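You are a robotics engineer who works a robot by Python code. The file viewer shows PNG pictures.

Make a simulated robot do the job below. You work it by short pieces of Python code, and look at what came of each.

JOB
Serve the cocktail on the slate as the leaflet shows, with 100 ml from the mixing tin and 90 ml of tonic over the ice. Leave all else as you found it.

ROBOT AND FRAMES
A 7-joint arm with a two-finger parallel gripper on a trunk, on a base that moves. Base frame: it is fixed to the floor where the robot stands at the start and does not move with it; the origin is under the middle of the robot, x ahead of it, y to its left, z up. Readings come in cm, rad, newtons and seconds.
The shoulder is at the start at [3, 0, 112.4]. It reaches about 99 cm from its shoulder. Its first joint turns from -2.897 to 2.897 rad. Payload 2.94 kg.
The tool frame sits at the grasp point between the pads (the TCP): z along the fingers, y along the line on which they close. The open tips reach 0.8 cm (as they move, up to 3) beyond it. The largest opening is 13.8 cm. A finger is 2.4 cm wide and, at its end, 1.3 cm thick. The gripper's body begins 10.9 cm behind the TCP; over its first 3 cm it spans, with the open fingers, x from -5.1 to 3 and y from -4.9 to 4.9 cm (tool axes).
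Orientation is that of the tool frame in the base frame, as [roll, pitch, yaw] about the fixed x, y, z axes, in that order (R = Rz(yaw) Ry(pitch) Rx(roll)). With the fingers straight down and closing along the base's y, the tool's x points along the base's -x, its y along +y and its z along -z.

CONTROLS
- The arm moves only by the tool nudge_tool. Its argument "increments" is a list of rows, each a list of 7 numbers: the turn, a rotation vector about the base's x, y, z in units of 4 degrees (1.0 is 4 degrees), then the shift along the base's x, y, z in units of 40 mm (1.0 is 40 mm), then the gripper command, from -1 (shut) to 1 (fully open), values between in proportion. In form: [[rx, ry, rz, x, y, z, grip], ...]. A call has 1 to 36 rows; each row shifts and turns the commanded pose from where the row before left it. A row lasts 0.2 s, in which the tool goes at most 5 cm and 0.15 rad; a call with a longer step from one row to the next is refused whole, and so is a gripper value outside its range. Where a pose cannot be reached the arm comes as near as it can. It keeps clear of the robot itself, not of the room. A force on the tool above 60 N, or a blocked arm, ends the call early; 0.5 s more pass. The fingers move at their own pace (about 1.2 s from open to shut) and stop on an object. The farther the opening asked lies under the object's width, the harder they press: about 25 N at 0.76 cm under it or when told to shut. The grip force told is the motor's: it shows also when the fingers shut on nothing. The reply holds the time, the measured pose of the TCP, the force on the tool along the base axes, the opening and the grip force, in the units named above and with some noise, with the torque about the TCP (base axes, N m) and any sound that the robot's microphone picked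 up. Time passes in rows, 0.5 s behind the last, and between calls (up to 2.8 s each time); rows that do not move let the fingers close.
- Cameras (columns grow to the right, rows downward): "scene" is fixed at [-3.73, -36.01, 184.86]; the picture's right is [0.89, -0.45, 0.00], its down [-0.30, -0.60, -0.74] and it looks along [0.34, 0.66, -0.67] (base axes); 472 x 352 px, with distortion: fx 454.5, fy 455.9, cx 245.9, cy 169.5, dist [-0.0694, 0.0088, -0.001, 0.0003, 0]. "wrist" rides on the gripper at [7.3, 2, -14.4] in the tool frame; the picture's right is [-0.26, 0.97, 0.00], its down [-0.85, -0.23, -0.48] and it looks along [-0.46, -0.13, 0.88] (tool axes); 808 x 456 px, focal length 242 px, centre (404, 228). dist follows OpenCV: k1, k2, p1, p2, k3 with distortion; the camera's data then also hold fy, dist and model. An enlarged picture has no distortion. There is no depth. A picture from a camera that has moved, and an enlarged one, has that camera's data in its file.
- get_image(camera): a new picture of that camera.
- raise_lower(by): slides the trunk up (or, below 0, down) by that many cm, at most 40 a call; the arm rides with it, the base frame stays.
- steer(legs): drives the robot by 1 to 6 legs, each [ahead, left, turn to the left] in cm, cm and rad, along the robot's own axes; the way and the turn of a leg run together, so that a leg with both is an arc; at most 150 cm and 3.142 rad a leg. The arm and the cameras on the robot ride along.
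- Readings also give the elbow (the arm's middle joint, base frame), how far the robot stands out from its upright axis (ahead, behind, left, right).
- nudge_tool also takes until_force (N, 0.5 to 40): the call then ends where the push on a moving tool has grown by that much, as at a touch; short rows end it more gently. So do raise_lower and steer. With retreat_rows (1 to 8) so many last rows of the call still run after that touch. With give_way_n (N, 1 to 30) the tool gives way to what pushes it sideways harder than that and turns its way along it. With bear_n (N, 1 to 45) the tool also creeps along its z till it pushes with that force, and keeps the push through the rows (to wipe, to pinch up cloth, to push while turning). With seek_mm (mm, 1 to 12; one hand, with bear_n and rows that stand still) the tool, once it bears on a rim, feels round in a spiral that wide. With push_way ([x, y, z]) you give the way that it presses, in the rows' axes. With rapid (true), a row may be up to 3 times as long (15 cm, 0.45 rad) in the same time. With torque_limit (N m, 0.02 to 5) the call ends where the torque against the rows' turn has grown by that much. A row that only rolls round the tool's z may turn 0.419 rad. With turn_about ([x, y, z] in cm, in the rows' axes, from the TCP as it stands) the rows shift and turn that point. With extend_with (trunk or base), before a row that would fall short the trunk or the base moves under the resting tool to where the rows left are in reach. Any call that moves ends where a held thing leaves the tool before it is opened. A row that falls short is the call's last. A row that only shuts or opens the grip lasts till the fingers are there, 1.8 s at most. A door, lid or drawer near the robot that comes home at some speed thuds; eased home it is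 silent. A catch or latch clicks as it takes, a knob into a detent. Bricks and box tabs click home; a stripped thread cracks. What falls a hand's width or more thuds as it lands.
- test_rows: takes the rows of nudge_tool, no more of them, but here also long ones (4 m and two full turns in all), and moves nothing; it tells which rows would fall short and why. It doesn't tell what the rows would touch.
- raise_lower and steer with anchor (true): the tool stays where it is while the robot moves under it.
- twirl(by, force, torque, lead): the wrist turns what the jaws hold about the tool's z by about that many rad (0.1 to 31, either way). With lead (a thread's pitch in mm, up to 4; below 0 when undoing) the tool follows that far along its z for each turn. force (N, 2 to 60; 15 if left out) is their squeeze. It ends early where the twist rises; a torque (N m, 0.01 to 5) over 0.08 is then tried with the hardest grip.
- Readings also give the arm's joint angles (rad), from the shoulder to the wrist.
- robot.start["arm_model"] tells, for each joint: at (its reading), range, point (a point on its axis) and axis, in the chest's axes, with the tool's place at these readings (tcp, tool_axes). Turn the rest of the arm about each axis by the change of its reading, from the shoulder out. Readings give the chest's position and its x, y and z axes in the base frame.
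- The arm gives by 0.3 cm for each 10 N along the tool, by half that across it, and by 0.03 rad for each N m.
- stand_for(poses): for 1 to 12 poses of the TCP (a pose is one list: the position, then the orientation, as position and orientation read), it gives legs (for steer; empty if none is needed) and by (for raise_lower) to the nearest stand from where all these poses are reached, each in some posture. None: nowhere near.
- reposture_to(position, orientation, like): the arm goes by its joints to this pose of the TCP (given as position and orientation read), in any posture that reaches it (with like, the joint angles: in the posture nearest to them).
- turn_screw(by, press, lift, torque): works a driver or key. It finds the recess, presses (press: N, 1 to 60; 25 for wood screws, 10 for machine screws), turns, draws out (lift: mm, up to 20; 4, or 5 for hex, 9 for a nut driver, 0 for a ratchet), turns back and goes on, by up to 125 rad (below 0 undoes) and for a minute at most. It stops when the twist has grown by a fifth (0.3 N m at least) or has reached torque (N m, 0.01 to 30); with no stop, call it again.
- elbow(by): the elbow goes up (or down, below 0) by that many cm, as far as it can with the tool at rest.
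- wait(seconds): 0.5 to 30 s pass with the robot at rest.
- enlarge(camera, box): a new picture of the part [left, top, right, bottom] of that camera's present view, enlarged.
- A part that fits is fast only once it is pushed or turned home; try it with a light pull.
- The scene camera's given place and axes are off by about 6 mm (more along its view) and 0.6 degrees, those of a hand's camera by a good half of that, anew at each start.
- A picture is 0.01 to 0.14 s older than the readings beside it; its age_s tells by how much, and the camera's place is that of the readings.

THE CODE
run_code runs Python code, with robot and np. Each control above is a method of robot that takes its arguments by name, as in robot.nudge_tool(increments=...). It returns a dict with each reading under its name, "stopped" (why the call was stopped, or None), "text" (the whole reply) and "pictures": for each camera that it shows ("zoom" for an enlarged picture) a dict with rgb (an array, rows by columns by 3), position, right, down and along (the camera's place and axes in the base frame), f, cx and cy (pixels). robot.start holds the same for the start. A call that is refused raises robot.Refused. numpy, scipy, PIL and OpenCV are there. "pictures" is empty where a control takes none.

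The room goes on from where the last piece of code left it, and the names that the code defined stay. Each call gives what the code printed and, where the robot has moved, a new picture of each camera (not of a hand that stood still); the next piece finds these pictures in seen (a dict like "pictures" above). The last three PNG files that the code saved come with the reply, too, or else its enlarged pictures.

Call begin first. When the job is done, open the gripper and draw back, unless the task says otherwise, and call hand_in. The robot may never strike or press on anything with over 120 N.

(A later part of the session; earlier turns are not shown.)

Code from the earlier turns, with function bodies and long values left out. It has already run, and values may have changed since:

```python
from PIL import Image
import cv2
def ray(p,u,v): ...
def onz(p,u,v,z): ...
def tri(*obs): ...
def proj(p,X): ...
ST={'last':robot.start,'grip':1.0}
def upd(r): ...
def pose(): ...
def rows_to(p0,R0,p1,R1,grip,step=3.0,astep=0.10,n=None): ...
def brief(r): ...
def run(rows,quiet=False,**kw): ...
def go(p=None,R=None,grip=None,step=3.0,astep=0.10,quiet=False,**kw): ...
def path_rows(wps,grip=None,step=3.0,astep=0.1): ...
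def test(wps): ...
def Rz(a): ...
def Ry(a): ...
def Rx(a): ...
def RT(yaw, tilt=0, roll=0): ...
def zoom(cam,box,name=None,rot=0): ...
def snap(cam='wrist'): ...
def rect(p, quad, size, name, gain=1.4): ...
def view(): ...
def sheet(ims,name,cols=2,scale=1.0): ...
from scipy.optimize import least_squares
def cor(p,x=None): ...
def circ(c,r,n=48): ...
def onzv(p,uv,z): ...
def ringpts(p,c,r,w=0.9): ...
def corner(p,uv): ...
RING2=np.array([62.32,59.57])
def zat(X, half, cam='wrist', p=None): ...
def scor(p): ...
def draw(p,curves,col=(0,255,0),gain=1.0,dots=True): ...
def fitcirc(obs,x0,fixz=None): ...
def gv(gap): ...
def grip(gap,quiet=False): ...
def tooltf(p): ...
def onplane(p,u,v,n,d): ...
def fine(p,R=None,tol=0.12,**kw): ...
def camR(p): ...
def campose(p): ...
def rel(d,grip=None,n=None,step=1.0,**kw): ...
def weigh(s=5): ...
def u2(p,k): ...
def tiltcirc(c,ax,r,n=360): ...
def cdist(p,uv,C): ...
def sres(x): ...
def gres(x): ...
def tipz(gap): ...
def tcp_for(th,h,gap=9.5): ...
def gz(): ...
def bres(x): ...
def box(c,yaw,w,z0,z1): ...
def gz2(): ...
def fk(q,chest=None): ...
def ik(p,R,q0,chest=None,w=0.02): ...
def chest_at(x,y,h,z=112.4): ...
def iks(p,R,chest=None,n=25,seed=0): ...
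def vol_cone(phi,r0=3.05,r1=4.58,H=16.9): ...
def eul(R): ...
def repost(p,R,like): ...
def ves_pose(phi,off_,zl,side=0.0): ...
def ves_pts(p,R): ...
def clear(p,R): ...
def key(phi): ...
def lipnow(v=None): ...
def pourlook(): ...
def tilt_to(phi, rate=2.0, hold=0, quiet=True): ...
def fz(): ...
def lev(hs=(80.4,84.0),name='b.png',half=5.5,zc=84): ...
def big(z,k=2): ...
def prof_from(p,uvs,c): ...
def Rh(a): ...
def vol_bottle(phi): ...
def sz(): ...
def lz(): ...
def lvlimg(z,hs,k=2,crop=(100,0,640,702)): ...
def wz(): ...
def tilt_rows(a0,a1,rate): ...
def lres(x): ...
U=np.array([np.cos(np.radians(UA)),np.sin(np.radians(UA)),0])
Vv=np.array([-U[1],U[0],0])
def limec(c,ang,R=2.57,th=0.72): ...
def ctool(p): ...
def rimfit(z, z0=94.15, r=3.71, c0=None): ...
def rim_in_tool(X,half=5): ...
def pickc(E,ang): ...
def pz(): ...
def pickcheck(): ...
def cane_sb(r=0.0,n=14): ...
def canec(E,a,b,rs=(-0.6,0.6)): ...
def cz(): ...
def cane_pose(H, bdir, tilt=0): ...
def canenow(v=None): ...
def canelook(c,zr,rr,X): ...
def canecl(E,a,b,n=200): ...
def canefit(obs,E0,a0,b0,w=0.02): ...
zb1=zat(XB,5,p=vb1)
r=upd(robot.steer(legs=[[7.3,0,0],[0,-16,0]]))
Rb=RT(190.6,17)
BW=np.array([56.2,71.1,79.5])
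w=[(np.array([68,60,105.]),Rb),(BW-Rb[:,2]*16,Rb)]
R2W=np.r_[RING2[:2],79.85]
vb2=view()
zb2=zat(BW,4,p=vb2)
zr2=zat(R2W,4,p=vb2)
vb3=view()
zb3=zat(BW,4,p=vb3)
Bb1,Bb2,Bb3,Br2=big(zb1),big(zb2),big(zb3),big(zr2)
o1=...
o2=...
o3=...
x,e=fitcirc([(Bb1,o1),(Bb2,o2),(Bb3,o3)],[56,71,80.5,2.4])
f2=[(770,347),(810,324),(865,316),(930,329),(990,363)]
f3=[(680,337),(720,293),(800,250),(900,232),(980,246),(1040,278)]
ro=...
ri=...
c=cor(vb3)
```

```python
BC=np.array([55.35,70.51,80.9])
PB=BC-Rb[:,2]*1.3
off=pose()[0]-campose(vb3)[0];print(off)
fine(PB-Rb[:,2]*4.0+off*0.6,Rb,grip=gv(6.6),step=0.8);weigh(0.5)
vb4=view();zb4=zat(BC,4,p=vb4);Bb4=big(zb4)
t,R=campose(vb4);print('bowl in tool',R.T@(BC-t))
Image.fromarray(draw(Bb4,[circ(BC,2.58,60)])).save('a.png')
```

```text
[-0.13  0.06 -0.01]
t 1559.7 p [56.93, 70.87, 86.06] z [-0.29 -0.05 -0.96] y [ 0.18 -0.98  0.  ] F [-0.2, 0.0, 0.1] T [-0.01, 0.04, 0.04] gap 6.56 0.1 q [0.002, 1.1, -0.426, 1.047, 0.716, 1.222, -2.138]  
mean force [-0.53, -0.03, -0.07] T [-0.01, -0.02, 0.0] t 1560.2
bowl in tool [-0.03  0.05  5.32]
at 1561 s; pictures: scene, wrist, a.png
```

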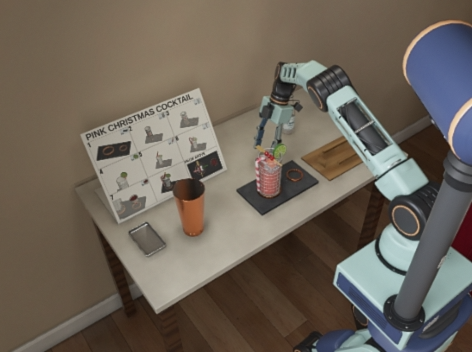

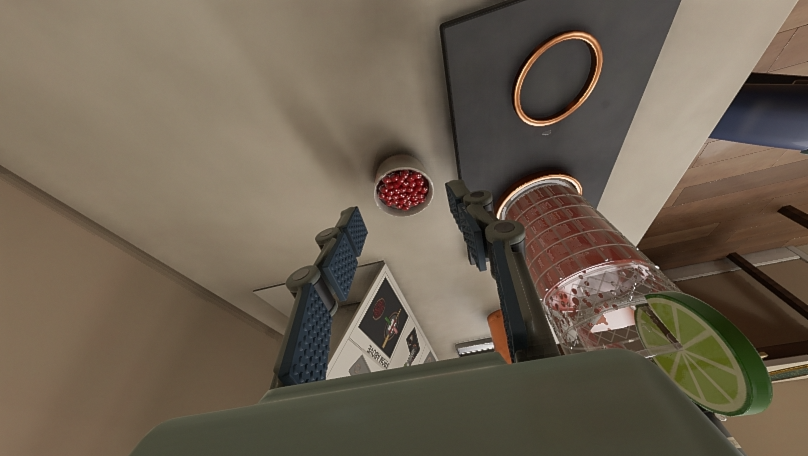

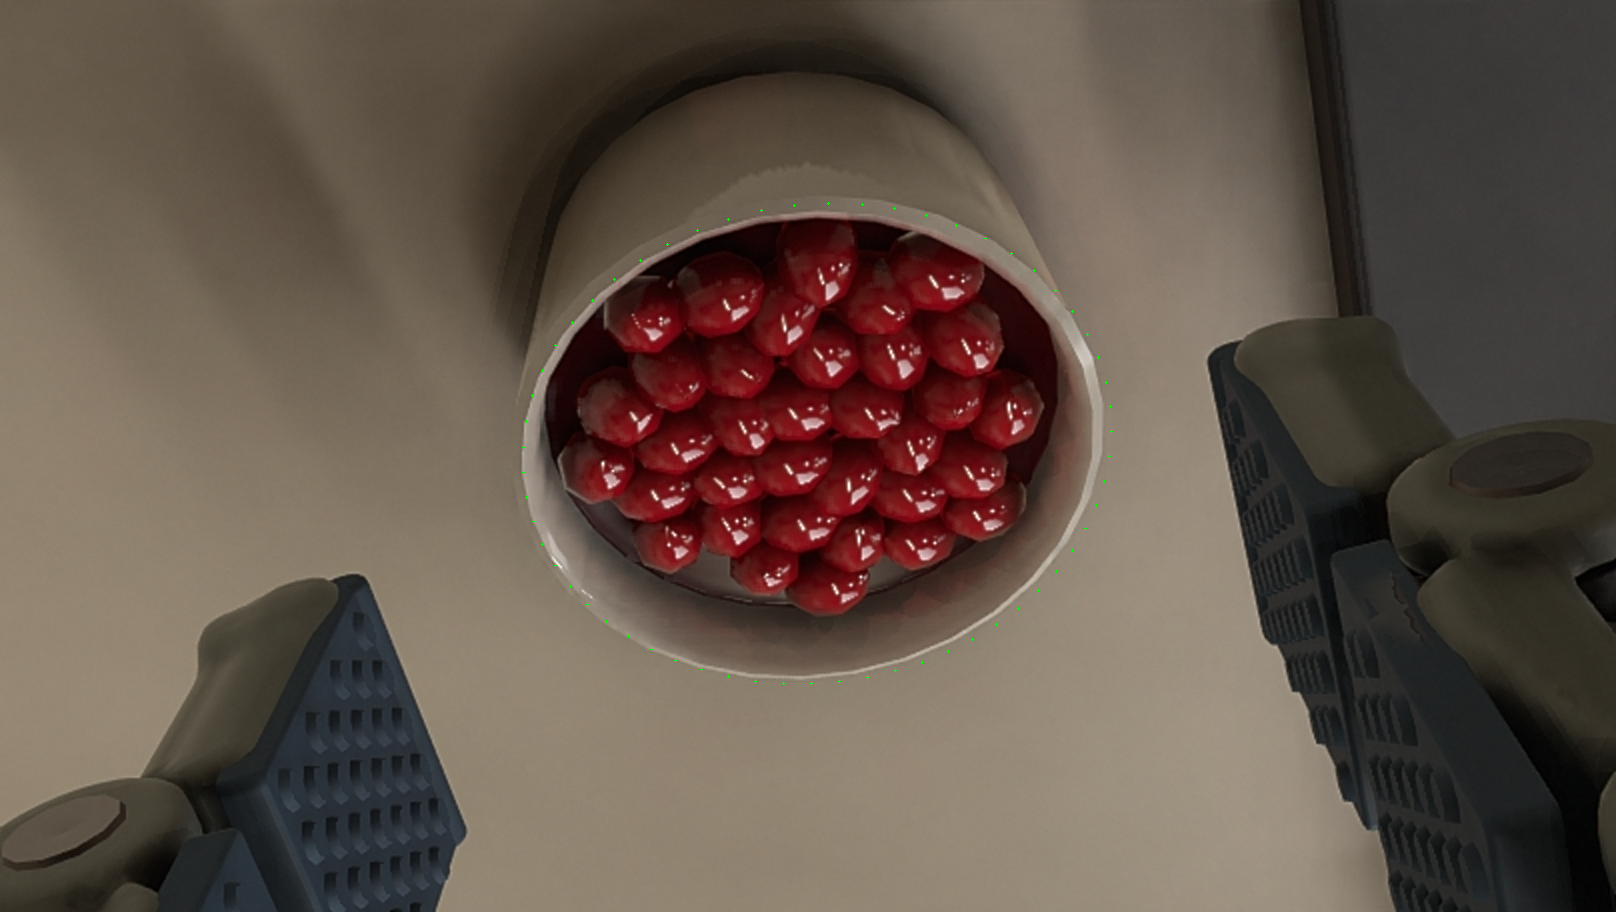

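```python
r=rel(Rb[:,2]*4.0+U*0.06+Vv*0.03,step=0.3,until_force=2.5)
f0=weigh(1.5)
vb5=view();t,R=campose(vb5);print('bowl in tool',R.T@(BC-t))
Bb5=big(zat(BC,4,p=vb5));Image.fromarray(draw(Bb5,[circ(BC,2.58,60)])).save('a.png')
if not r['stopped']:
    run([[0,0,0,0,0,0,gv(g)] for g in (6.1,5.7,5.3,5.3)])
    grip(4.55);weigh(1);brief(ST['last'])
    vb6=view();Bb6=big(zat(BC,4,p=vb6));Image.fromarray(draw(Bb6,[circ(BC,2.58,60)])).save('b.png')
```

```text
t 1564.2 p [55.6, 70.67, 82.27] z [-0.29 -0.05 -0.96] y [ 0.18 -0.98  0.  ] F [0.7, 0.6, -0.5] T [-0.03, 0.0, 0.0] gap 6.56 0.1 q [-0.017, 1.157, -0.429, 1.052, 0.756, 1.168, -2.155]  
mean force [-0.11, 0.08, 0.17] T [0.02, -0.01, 0.02] t 1565.7
bowl in tool [0.05 0.05 1.52]
t 1567.3 p [55.61, 70.67, 82.3] z [-0.29 -0.05 -0.96] y [ 0.18 -0.98  0.  ] F [-0.3, 0.5, 0.1] T [0.0, 0.0, 0.0] gap 5.28 0.0 q [-0.017, 1.157, -0.429, 1.052, 0.756, 1.168, -2.155]  
t 1568.0 p [55.61, 70.67, 82.31] z [-0.29 -0.05 -0.96] y [ 0.18 -0.98  0.  ] F [-0.2, -0.2, 0.5] T [-0.01, 0.02, 0.02] gap 5.08 14.5 q [-0.017, 1.157, -0.429, 1.052, 0.756, 1.168, -2.155]  
mean force [-0.27, -0.29, -0.23] T [0.01, -0.02, -0.01] t 1569.0
t 1569.0 p [55.61, 70.67, 82.31] z [-0.29 -0.05 -0.96] y [ 0.18 -0.98  0.  ] F [-0.2, 0.5, -0.1] T [0.01, -0.02, -0.01] gap 5.08 14.0 q [-0.017, 1.157, -0.429, 1.052, 0.756, 1.168, -2.155]
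at 1570 s; pictures: scene, wrist, a.png, b.png
```

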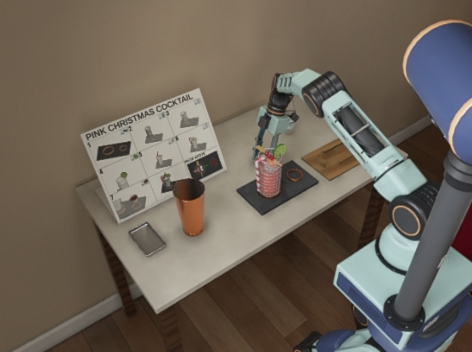

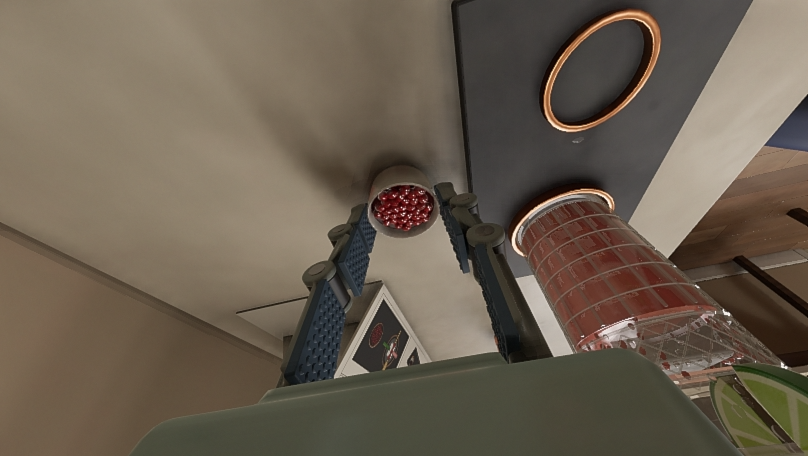

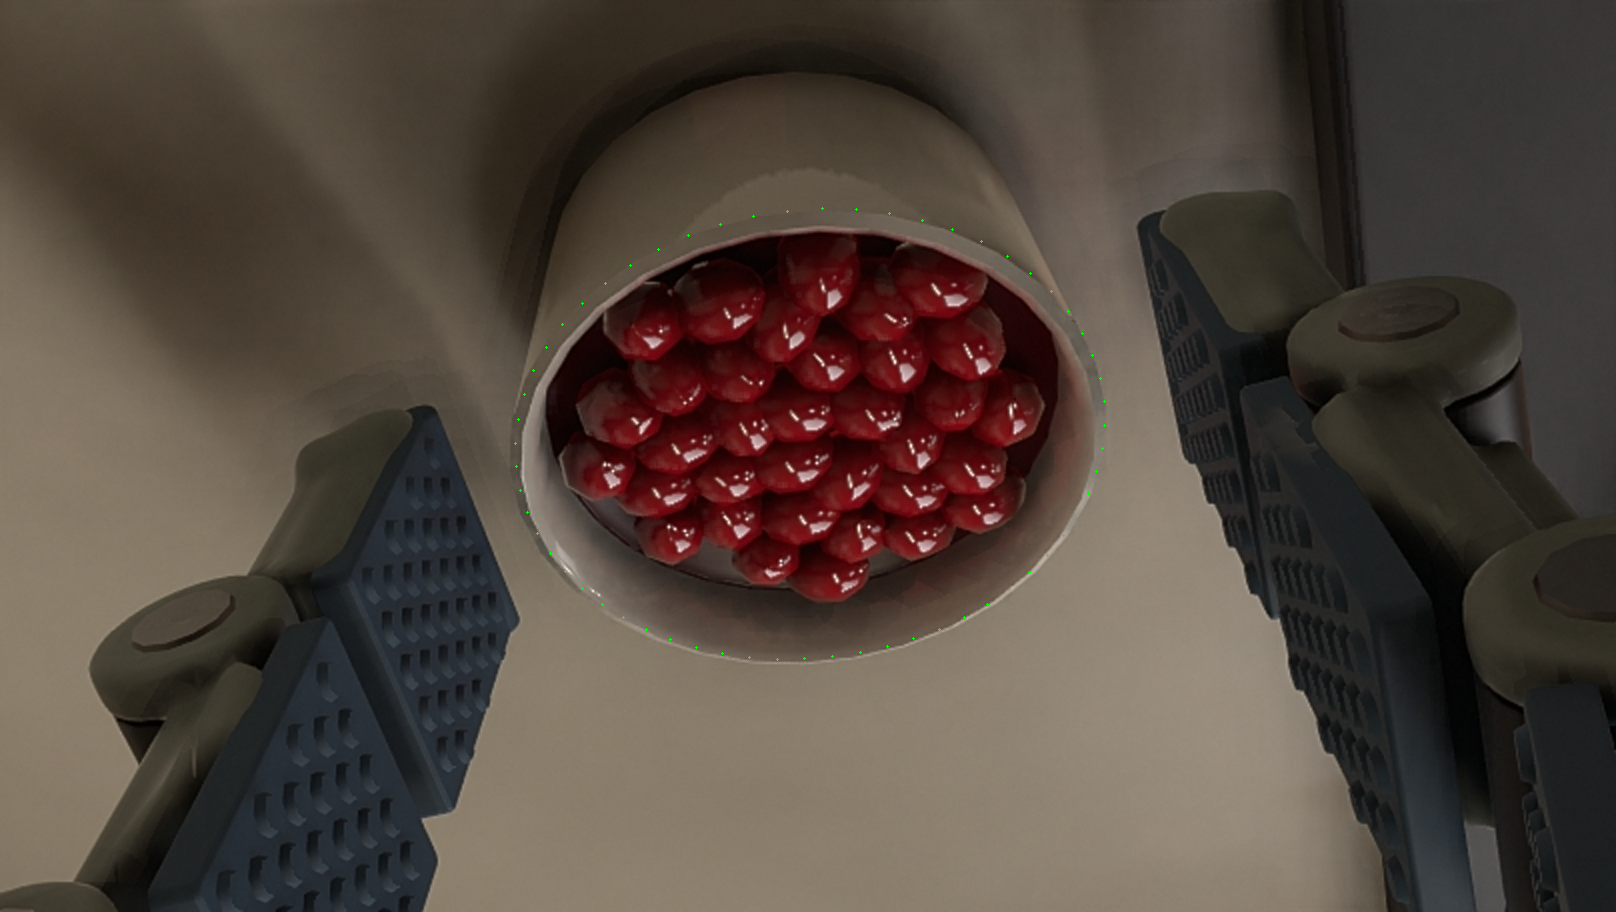

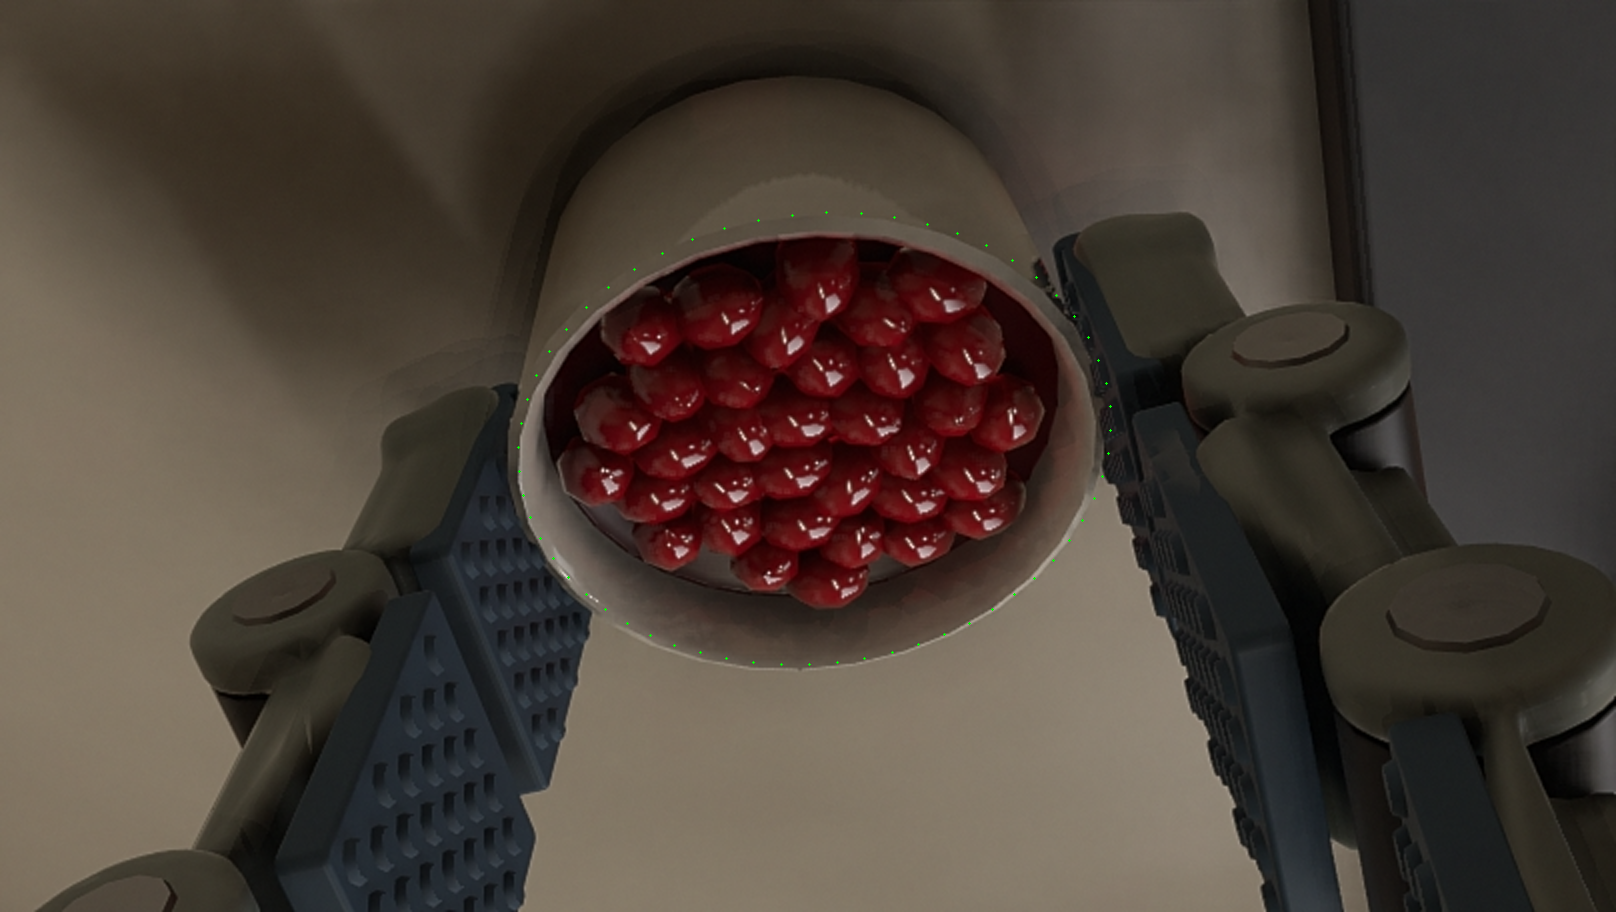

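```python
box=[340,150,482,230]
def zb():return robot.enlarge(camera='wrist',box=[330,160,480,245])['pictures']['zoom']
k0=zb()
rel([0,0,0.6],step=0.15);weigh(1);k1=zb()
weigh(6);k2=zb();brief(ST['last'])
def shift(a,b):
    ga=cv2.cvtColor(a['rgb'],cv2.COLOR_RGB2GRAY).astype(np.float32);gb=cv2.cvtColor(b['rgb'],cv2.COLOR_RGB2GRAY).astype(np.float32)
    H,W=ga.shape;T=ga[int(H*.35):int(H*.8),int(W*.36):int(W*.64)]
    m=cv2.matchTemplate(gb,T,cv2.TM_CCOEFF_NORMED);_,mx,_,l=cv2.minMaxLoc(m);return l[0]-int(W*.36),l[1]-int(H*.35),round(mx,2)
print(shift(k0,k1),shift(k1,k2))
sheet([k0,k1,k2],'a.png',2)
```

```text
t 1570.7 p [55.57, 70.82, 82.9] z [-0.29 -0.05 -0.96] y [ 0.18 -0.98  0.  ] F [0.3, -0.5, -0.8] T [0.0, 0.0, 0.02] gap 5.08 14.0 q [-0.017, 1.15, -0.429, 1.049, 0.75, 1.176, -2.15]  
mean force [-0.11, -0.14, -0.5] T [0.02, -0.02, 0.0] t 1571.7
mean force [0.05, -0.06, -0.62] T [-0.01, 0.01, -0.01] t 1577.7
t 1577.7 p [55.57, 70.82, 82.88] z [-0.29 -0.05 -0.96] y [ 0.18 -0.98  0.  ] F [-0.8, 0.5, -0.6] T [-0.01, 0.01, -0.01] gap 5.08 14.9 q [-0.017, 1.15, -0.429, 1.049, 0.75, 1.176, -2.15]  
(0, 0, 1.0) (0, 0, 1.0)
at 1578 s; pictures: scene, wrist, a.png
```

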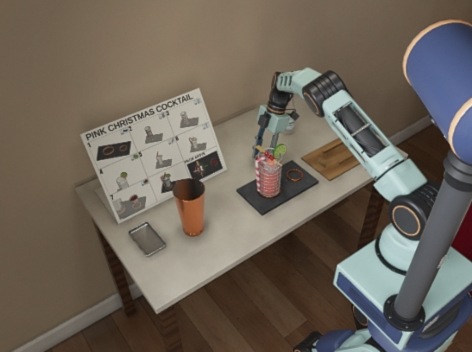

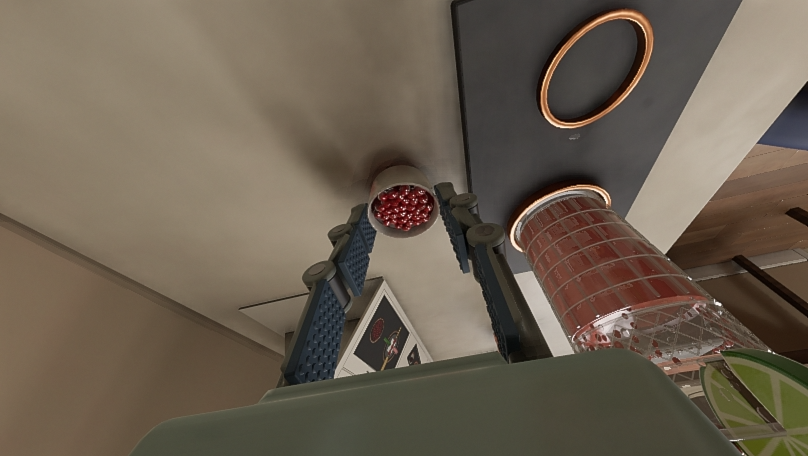

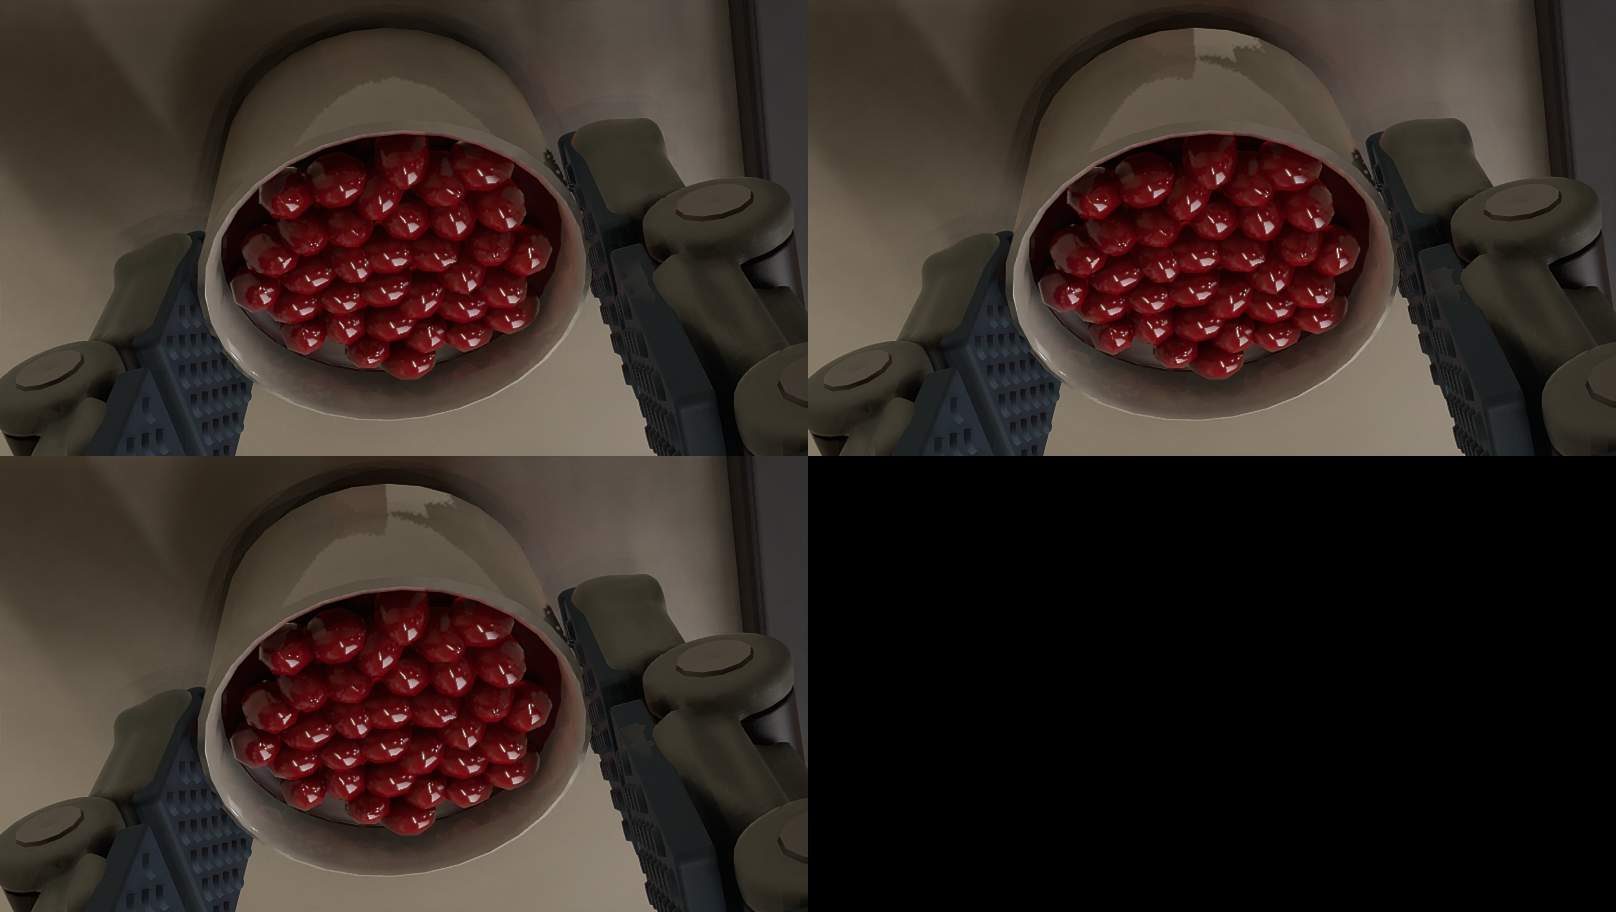

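```python
BT=np.array([0.0,0.0,1.52])
RC2=np.array([62.36,59.52,82.1])
p,R=pose()
ph=RC2+[0,0,1.6]-Rb@BT
p1=np.r_[p[:2],ph[2]+0.5]
p2=p1+U*((ph-p1)@U+1.0)
p3=ph+U*1.0+[0,0,0.5]
w=[(p1,Rb),(p2,Rb),(p3,Rb),(ph,Rb)]
test(w)
run(path_rows(w,step=0.6))
weigh(1);k3=zb();print(shift(k0,k3))
vr=view();Br=big(zat(RC2-[0,0,1],4.5,p=vr));t,R=campose(vr);bc=t+R@BT;print(bc,(bc-RC2)@U,(bc-RC2)@Vv)
cur=[circ([*RC2[:2],79.8],2.78,60),circ(bc,2.58,60),circ(bc-[0,0,2.9],2.15,60)]
Image.fromarray(draw(Br,cur,gain=1.3)).save('a.png');Image.fromarray(draw(big(zat(RC2+[0,0,2],9,'scene')),cur,gain=1.3)).save('b.png')
```

```text
every row is in reach
t 1586.3 p [62.77, 59.43, 85.28] z [-0.29 -0.06 -0.96] y [ 0.19 -0.98  0.  ] F [0.2, 0.2, -2.1] T [-0.01, 0.04, -0.04] gap 5.08 14.7 q [0.021, 0.859, -0.443, 1.6, 0.744, 1.004, -2.447]  
mean force [0.07, -0.1, -0.39] T [0.0, -0.01, 0.01] t 1587.3
(-1, 1, 0.9)
[62.52 59.55 83.83] 0.16015024353157128 0.0005362757980283649
at 1588 s; pictures: scene, wrist, a.png, b.png
```

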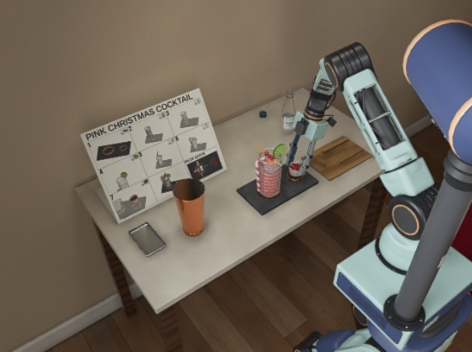

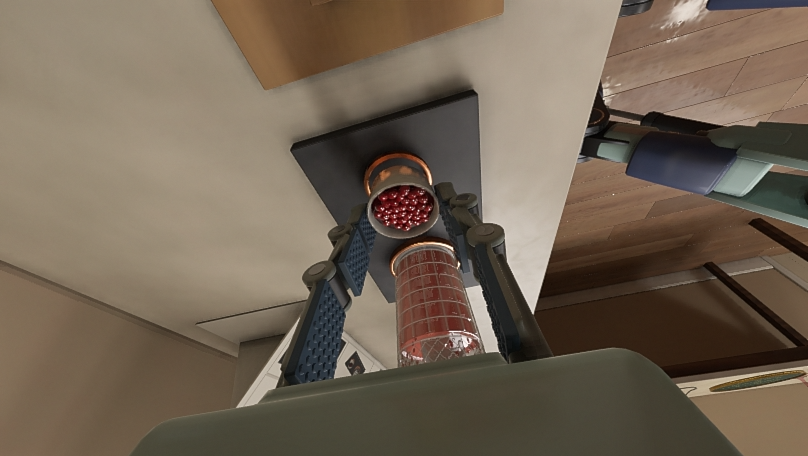

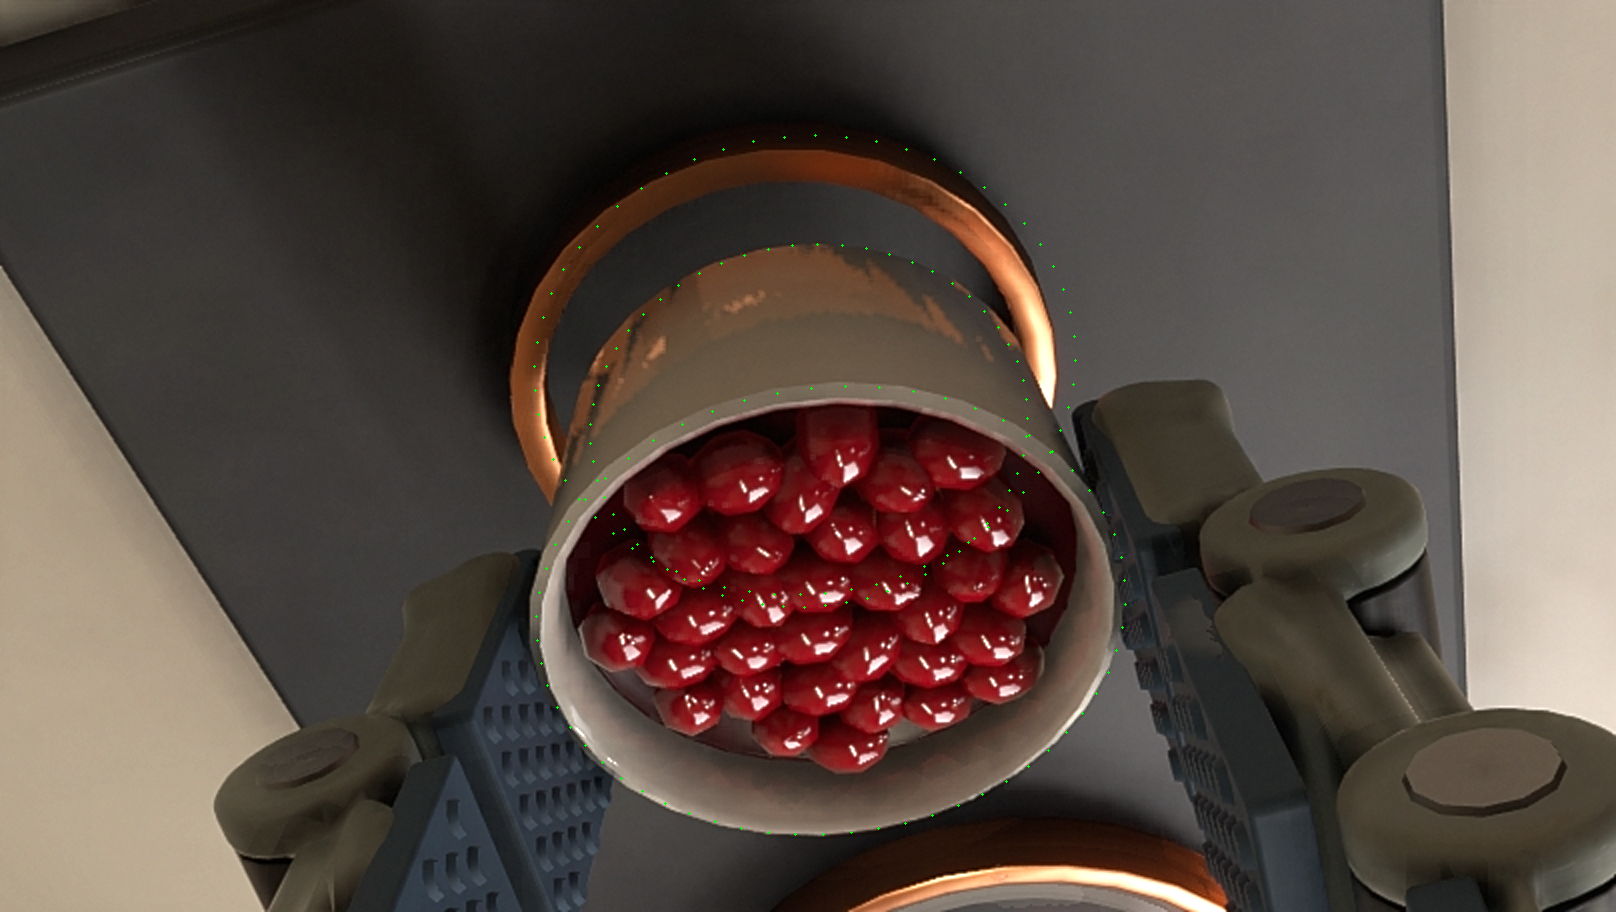

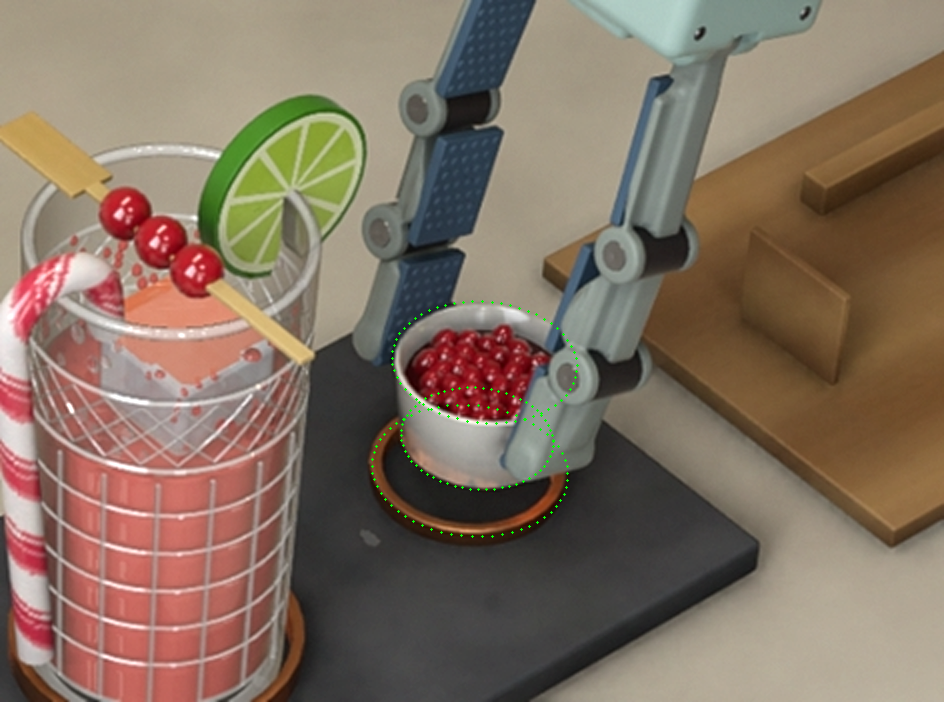

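```python
ro=[(535,470),(511,380),(530,300),(590,222),(680,170),(790,149),(900,165),(990,222),(1045,300),(1056,370)]
ri=[(555,440),(546,380),(570,295),(630,230),(710,193),(790,181),(880,195),(960,240),(1005,300)]
a_=fitcirc([(Br,ro)],[62,59,79.8,2.7],fixz=79.8);b_=fitcirc([(Br,ri)],[62,59,79.8,2.7],fixz=79.8);print(a_,b_)
def fitc(B,pts,z,r):
    P=onzv(B,np.array(pts,float),z)[:,:2]
    s=least_squares(lambda c:np.linalg.norm(P-c,axis=1)-r,P.mean(0)*0+RC2[:2]);return s.x,s.fun.std()
c1=fitc(Br,ro,79.8,2.78);c2=fitc(Br,ri,79.8,2.45);print(c1,c2)
d=np.r_[(c1[0]+c2[0])/2-bc[:2],0];print(d@U,d@Vv)
rel(d+[0,0,-0.8],step=0.2,until_force=2.5)
f0=weigh(1.5)
vr=view();Br=big(zat(RC2-[0,0,1],4.5,p=vr));t,R=campose(vr);bc=t+R@BT;print(bc)
cur=[circ([*bc[:2],79.8],2.78,60),circ(bc,2.58,60),circ(bc-[0,0,2.9],2.15,60)]
Image.fromarray(draw(Br,cur,gain=1.3)).save('a.png');Image.fromarray(big(zat(RC2,6,'scene'))['rgb']).save('b.png')
```

```text
(array([62.24, 59.73, 79.8 ,  2.8 ]), 0.01441672166892978) (array([62.26, 59.75, 79.8 ,  2.46]), 0.010375165346278224)
(array([62.26, 59.74]), np.float64(0.018316841323436625)) (array([62.26, 59.75]), np.float64(0.010577420495418861))
-0.21342992242527395 0.23704105427931302
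t 1589.1 p [62.53, 59.68, 84.38] z [-0.29 -0.06 -0.96] y [ 0.19 -0.98  0.  ] F [0.0, -0.3, 0.0] T [-0.04, 0.02, 0.01] gap 5.08 14.4 q [0.024, 0.876, -0.435, 1.592, 0.749, 0.993, -2.445]  
mean force [-0.17, -0.12, -0.66] T [0.02, 0.03, 0.03] t 1590.6
[62.28 59.68 82.86]
at 1591 s; pictures: scene, wrist, a.png, b.png
```

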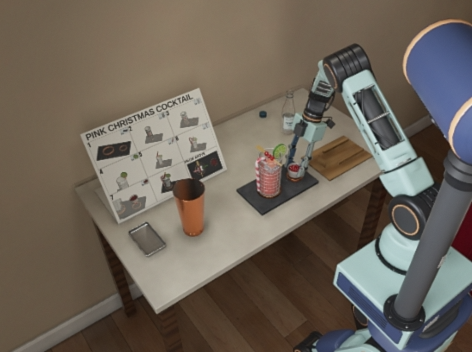

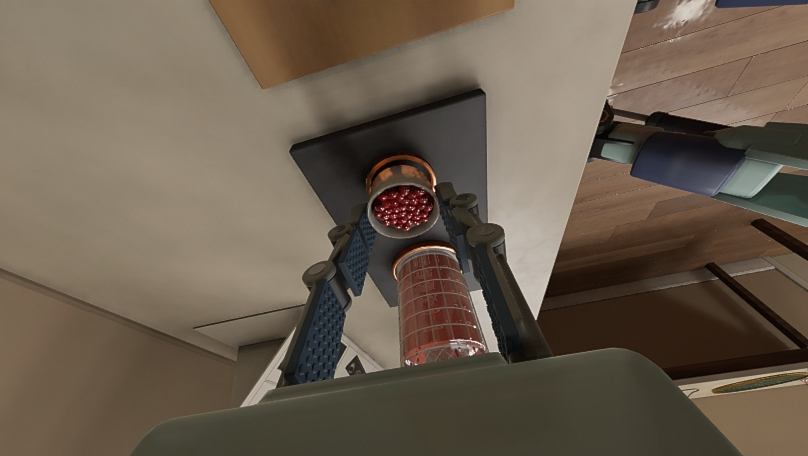

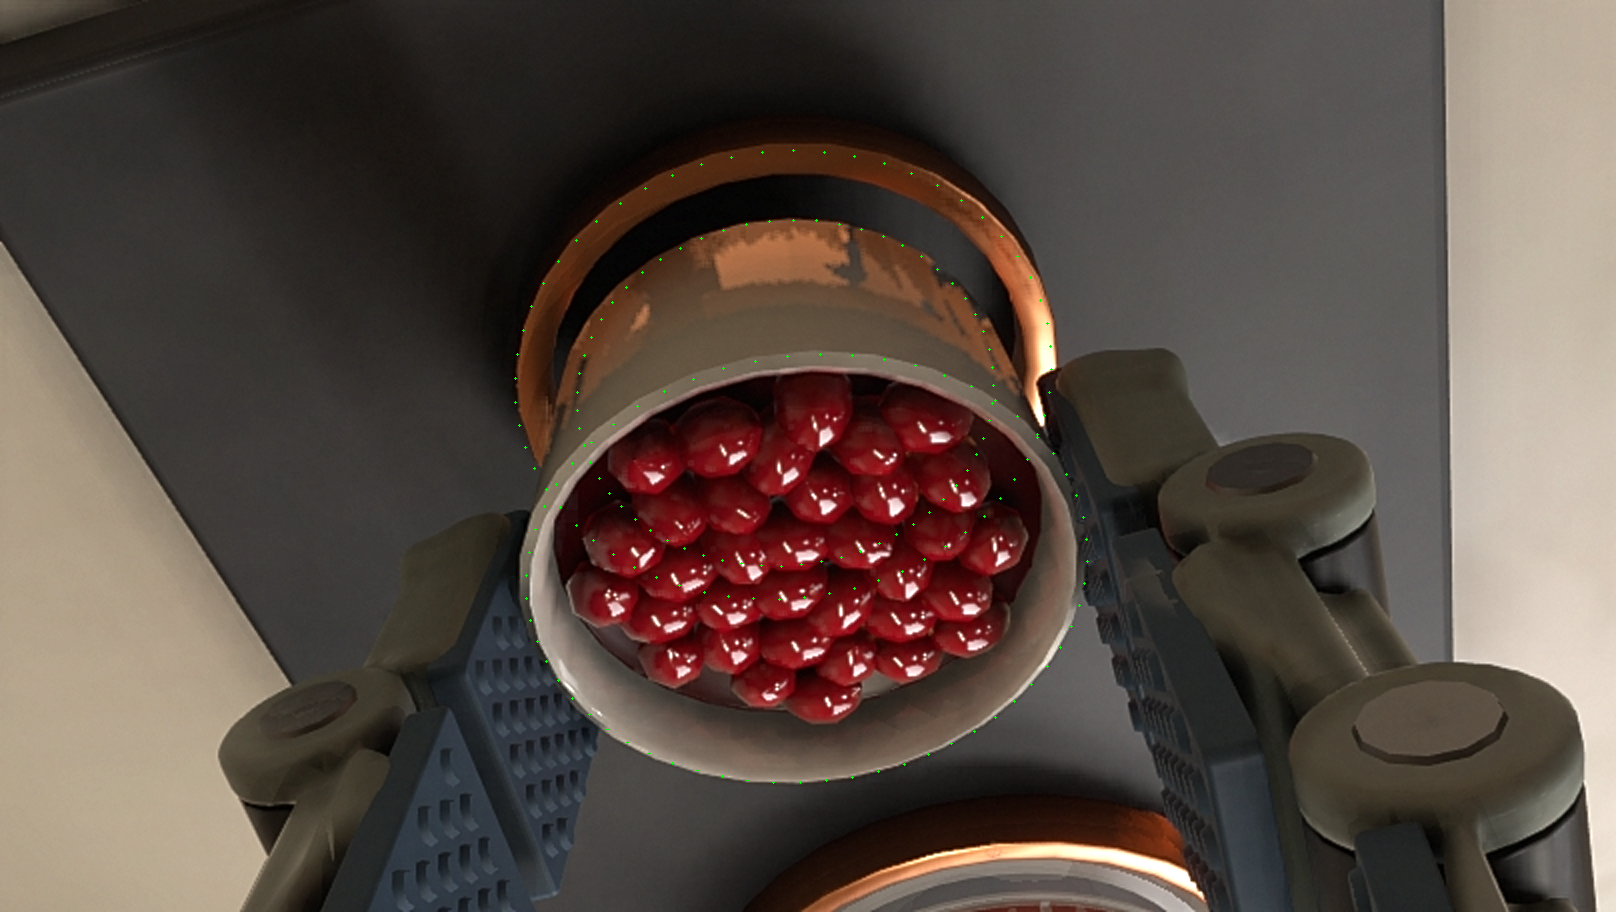

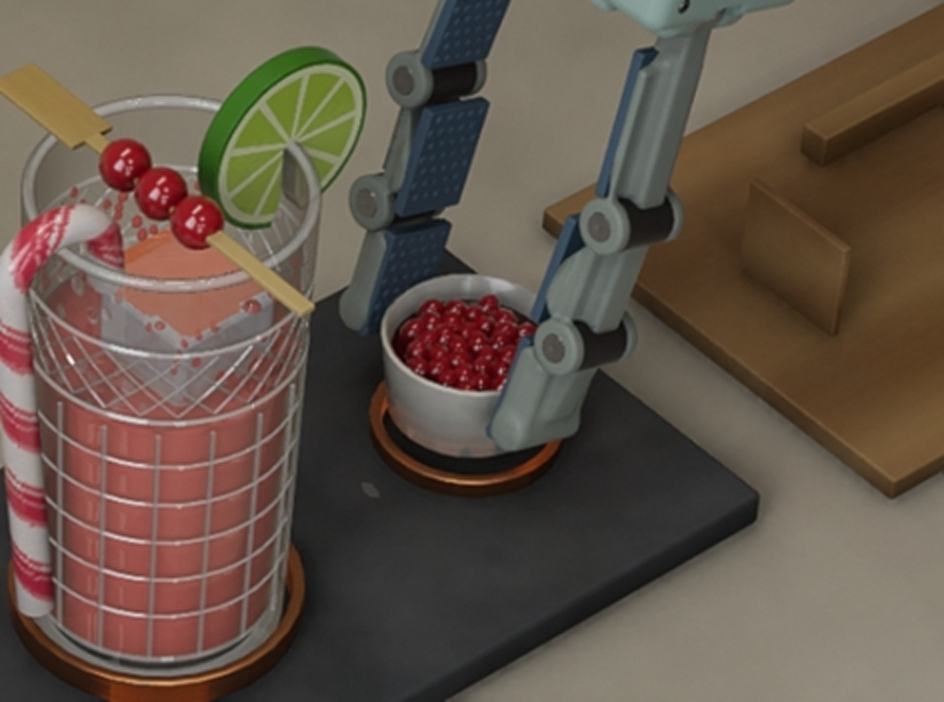

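```python
r=rel(np.array([0,0,-0.6])+U*0.05,step=0.15,until_force=2.5)
for i in range(6):
    f=weigh(1.5);print(pose()[0],(f-f0).round(2))
    if f[2]-f0[2]>0.7:break
    r=rel([0,0,-0.11],n=1,quiet=True)
vr=view();Br=big(zat(RC2-[0,0,1],4.5,p=vr));t,R=campose(vr);bc=t+R@BT;print(bc,shift(k0,zb()))
Image.fromarray(Br['rgb']).save('a.png');Image.fromarray(big(zat(RC2,6,'scene'))['rgb']).save('b.png')
```

```text
t 1592.5 p [62.65, 59.51, 83.81] z [-0.29 -0.06 -0.96] y [ 0.19 -0.98 -0.  ] F [-0.1, 0.9, -0.7] T [0.03, 0.01, -0.01] gap 5.08 14.4 q [0.03, 0.885, -0.429, 1.593, 0.752, 0.984, -2.454]  
mean force [0.02, -0.08, -0.65] T [-0.01, 0.0, -0.03] t 1594.0
[62.63 59.51 83.81] [0.19 0.04 0.01]
mean force [-0.43, -0.07, -0.51] T [0.01, 0.02, -0.03] t 1595.9
[62.66 59.61 83.66] [-0.26  0.05  0.15]
mean force [-0.29, -0.33, -0.58] T [-0.02, -0.01, 0.0] t 1597.9
[62.71 59.76 83.58] [-0.12 -0.21  0.08]
mean force [-0.37, -0.13, 1.23] T [-0.03, 0.0, 0.0] t 1600.0
[62.76 59.69 83.6 ] [-0.2  -0.01  1.89]
[62.44 59.67 82.14] (-1, 1, 0.91)
at 1601 s; pictures: scene, wrist, a.png, b.png
```

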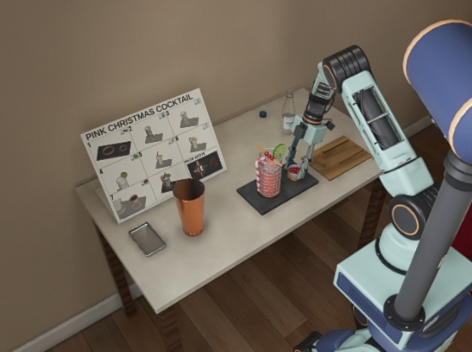

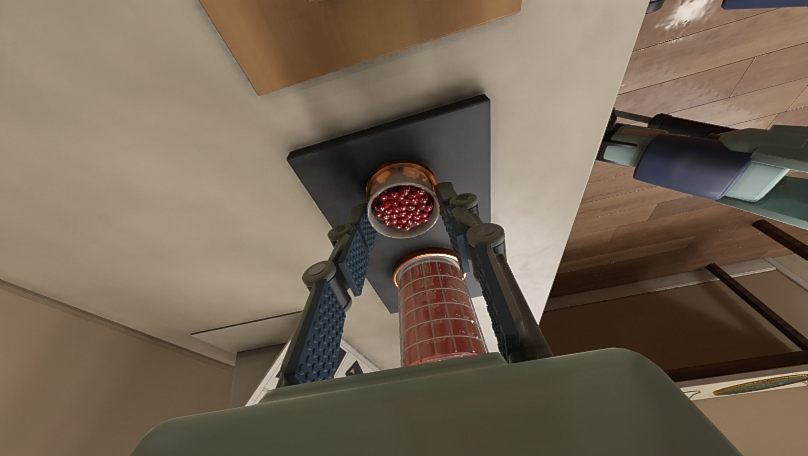

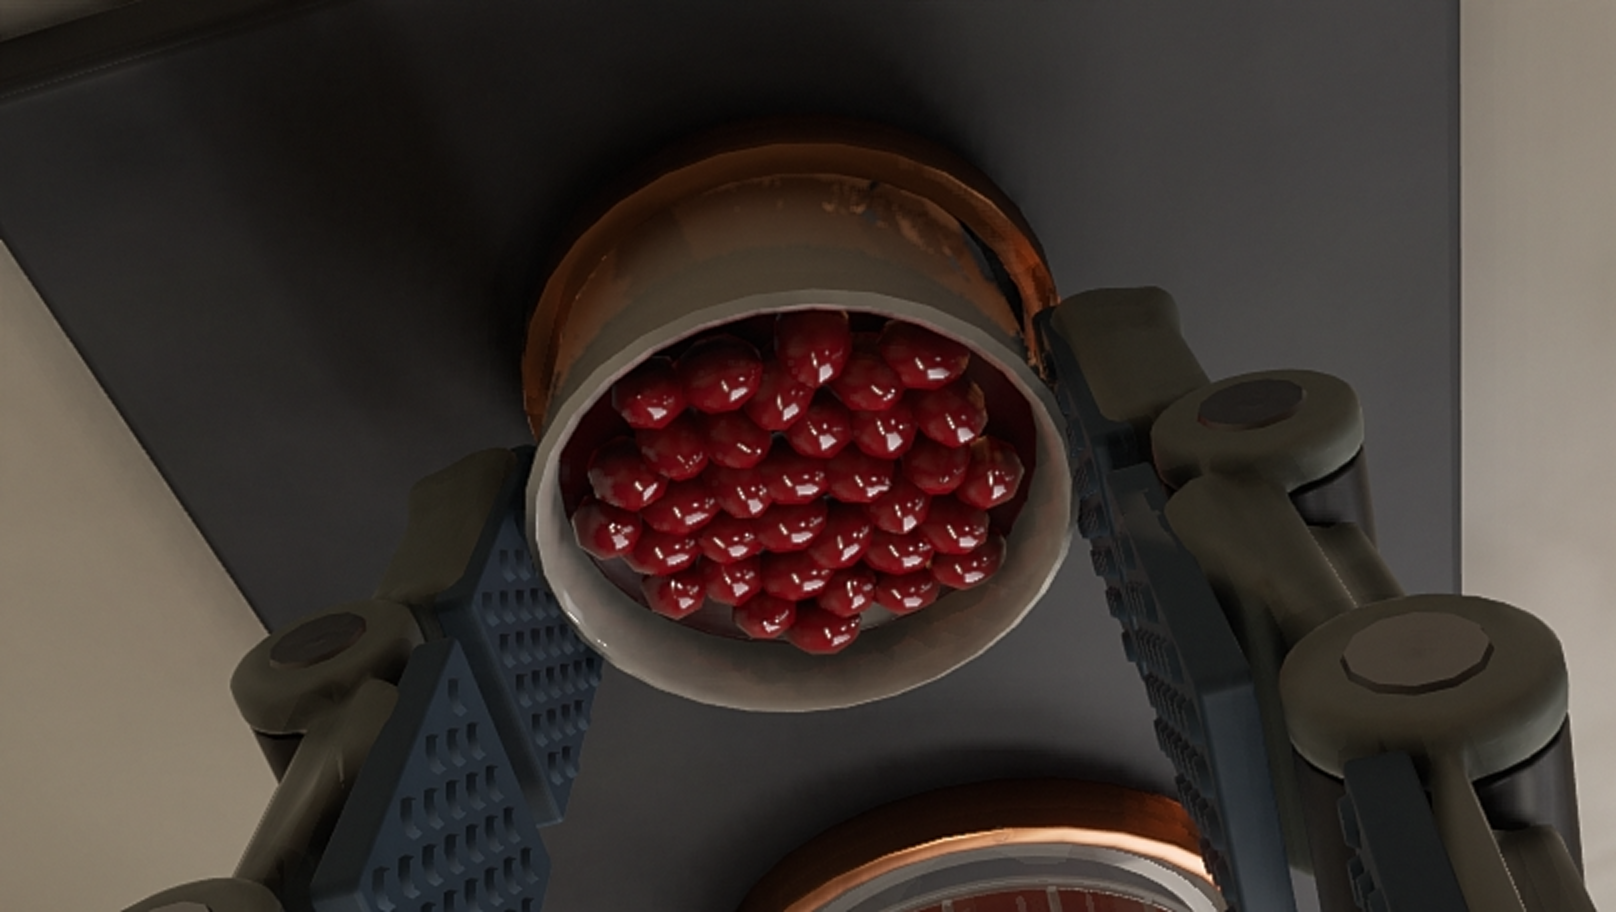

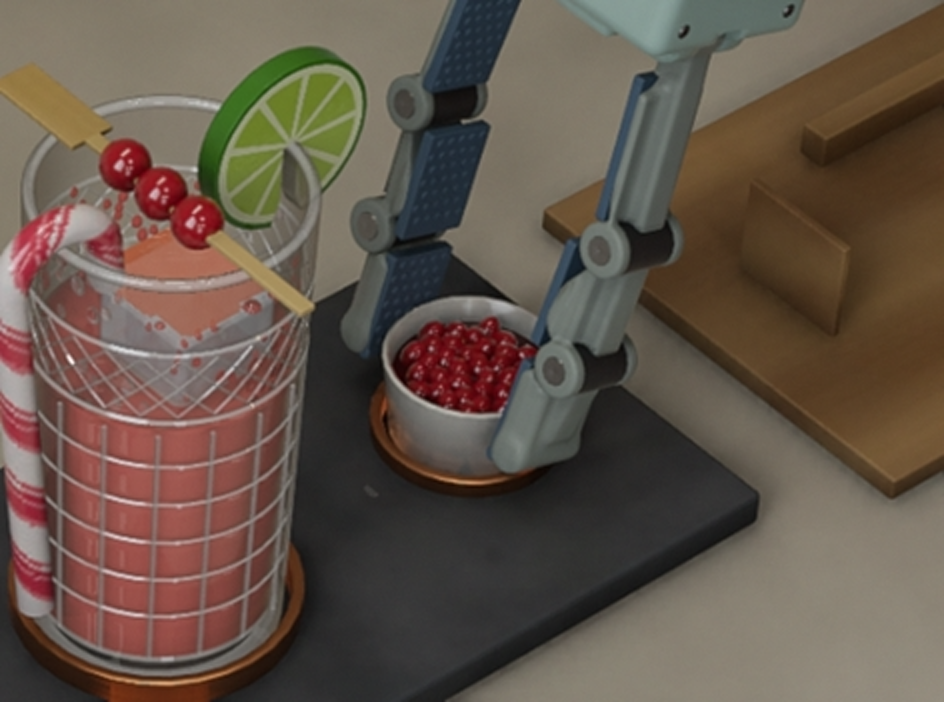

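```python
run([[0,0,0,0,0,0,gv(g)] for g in (4.95,4.95,5.35,5.35,5.8,6.3,6.7,6.7)])
weigh(1)
rel(-Rb[:,2]*4,step=0.4,quiet=True)
rel(-Rb[:,2]*10+U*2,step=1.2)
weigh(0.5)
vf=view();Bf=big(zat(np.array([57,58.7,85.]),11,p=vf))
Image.fromarray(Bf['rgb']).save('a.png');Image.fromarray(big(zat(np.array([55,58.3,87.]),13,'scene'))['rgb']).save('b.png')
```

```text
t 1602.5 p [62.74, 59.65, 83.58] z [-0.29 -0.05 -0.96] y [ 0.19 -0.98 -0.01] F [-0.4, -0.8, 0.7] T [0.03, 0.03, -0.01] gap 6.7 0.0 q [0.03, 0.887, -0.424, 1.599, 0.756, 0.969, -2.457]  
mean force [0.24, 0.15, -0.15] T [0.01, 0.02, 0.02] t 1603.5
t 1608.2 p [68.53, 60.77, 96.71] z [-0.29 -0.05 -0.96] y [ 0.19 -0.98 -0.01] F [-0.4, 0.8, 0.6] T [-0.08, -0.01, 0.0] gap 6.7 0.0 q [0.079, 0.737, -0.539, 1.45, 0.635, 1.269, -2.4]  
mean force [0.17, 0.35, -0.01] T [-0.02, 0.03, -0.02] t 1608.7
at 1609 s; pictures: scene, wrist, a.png, b.png
```

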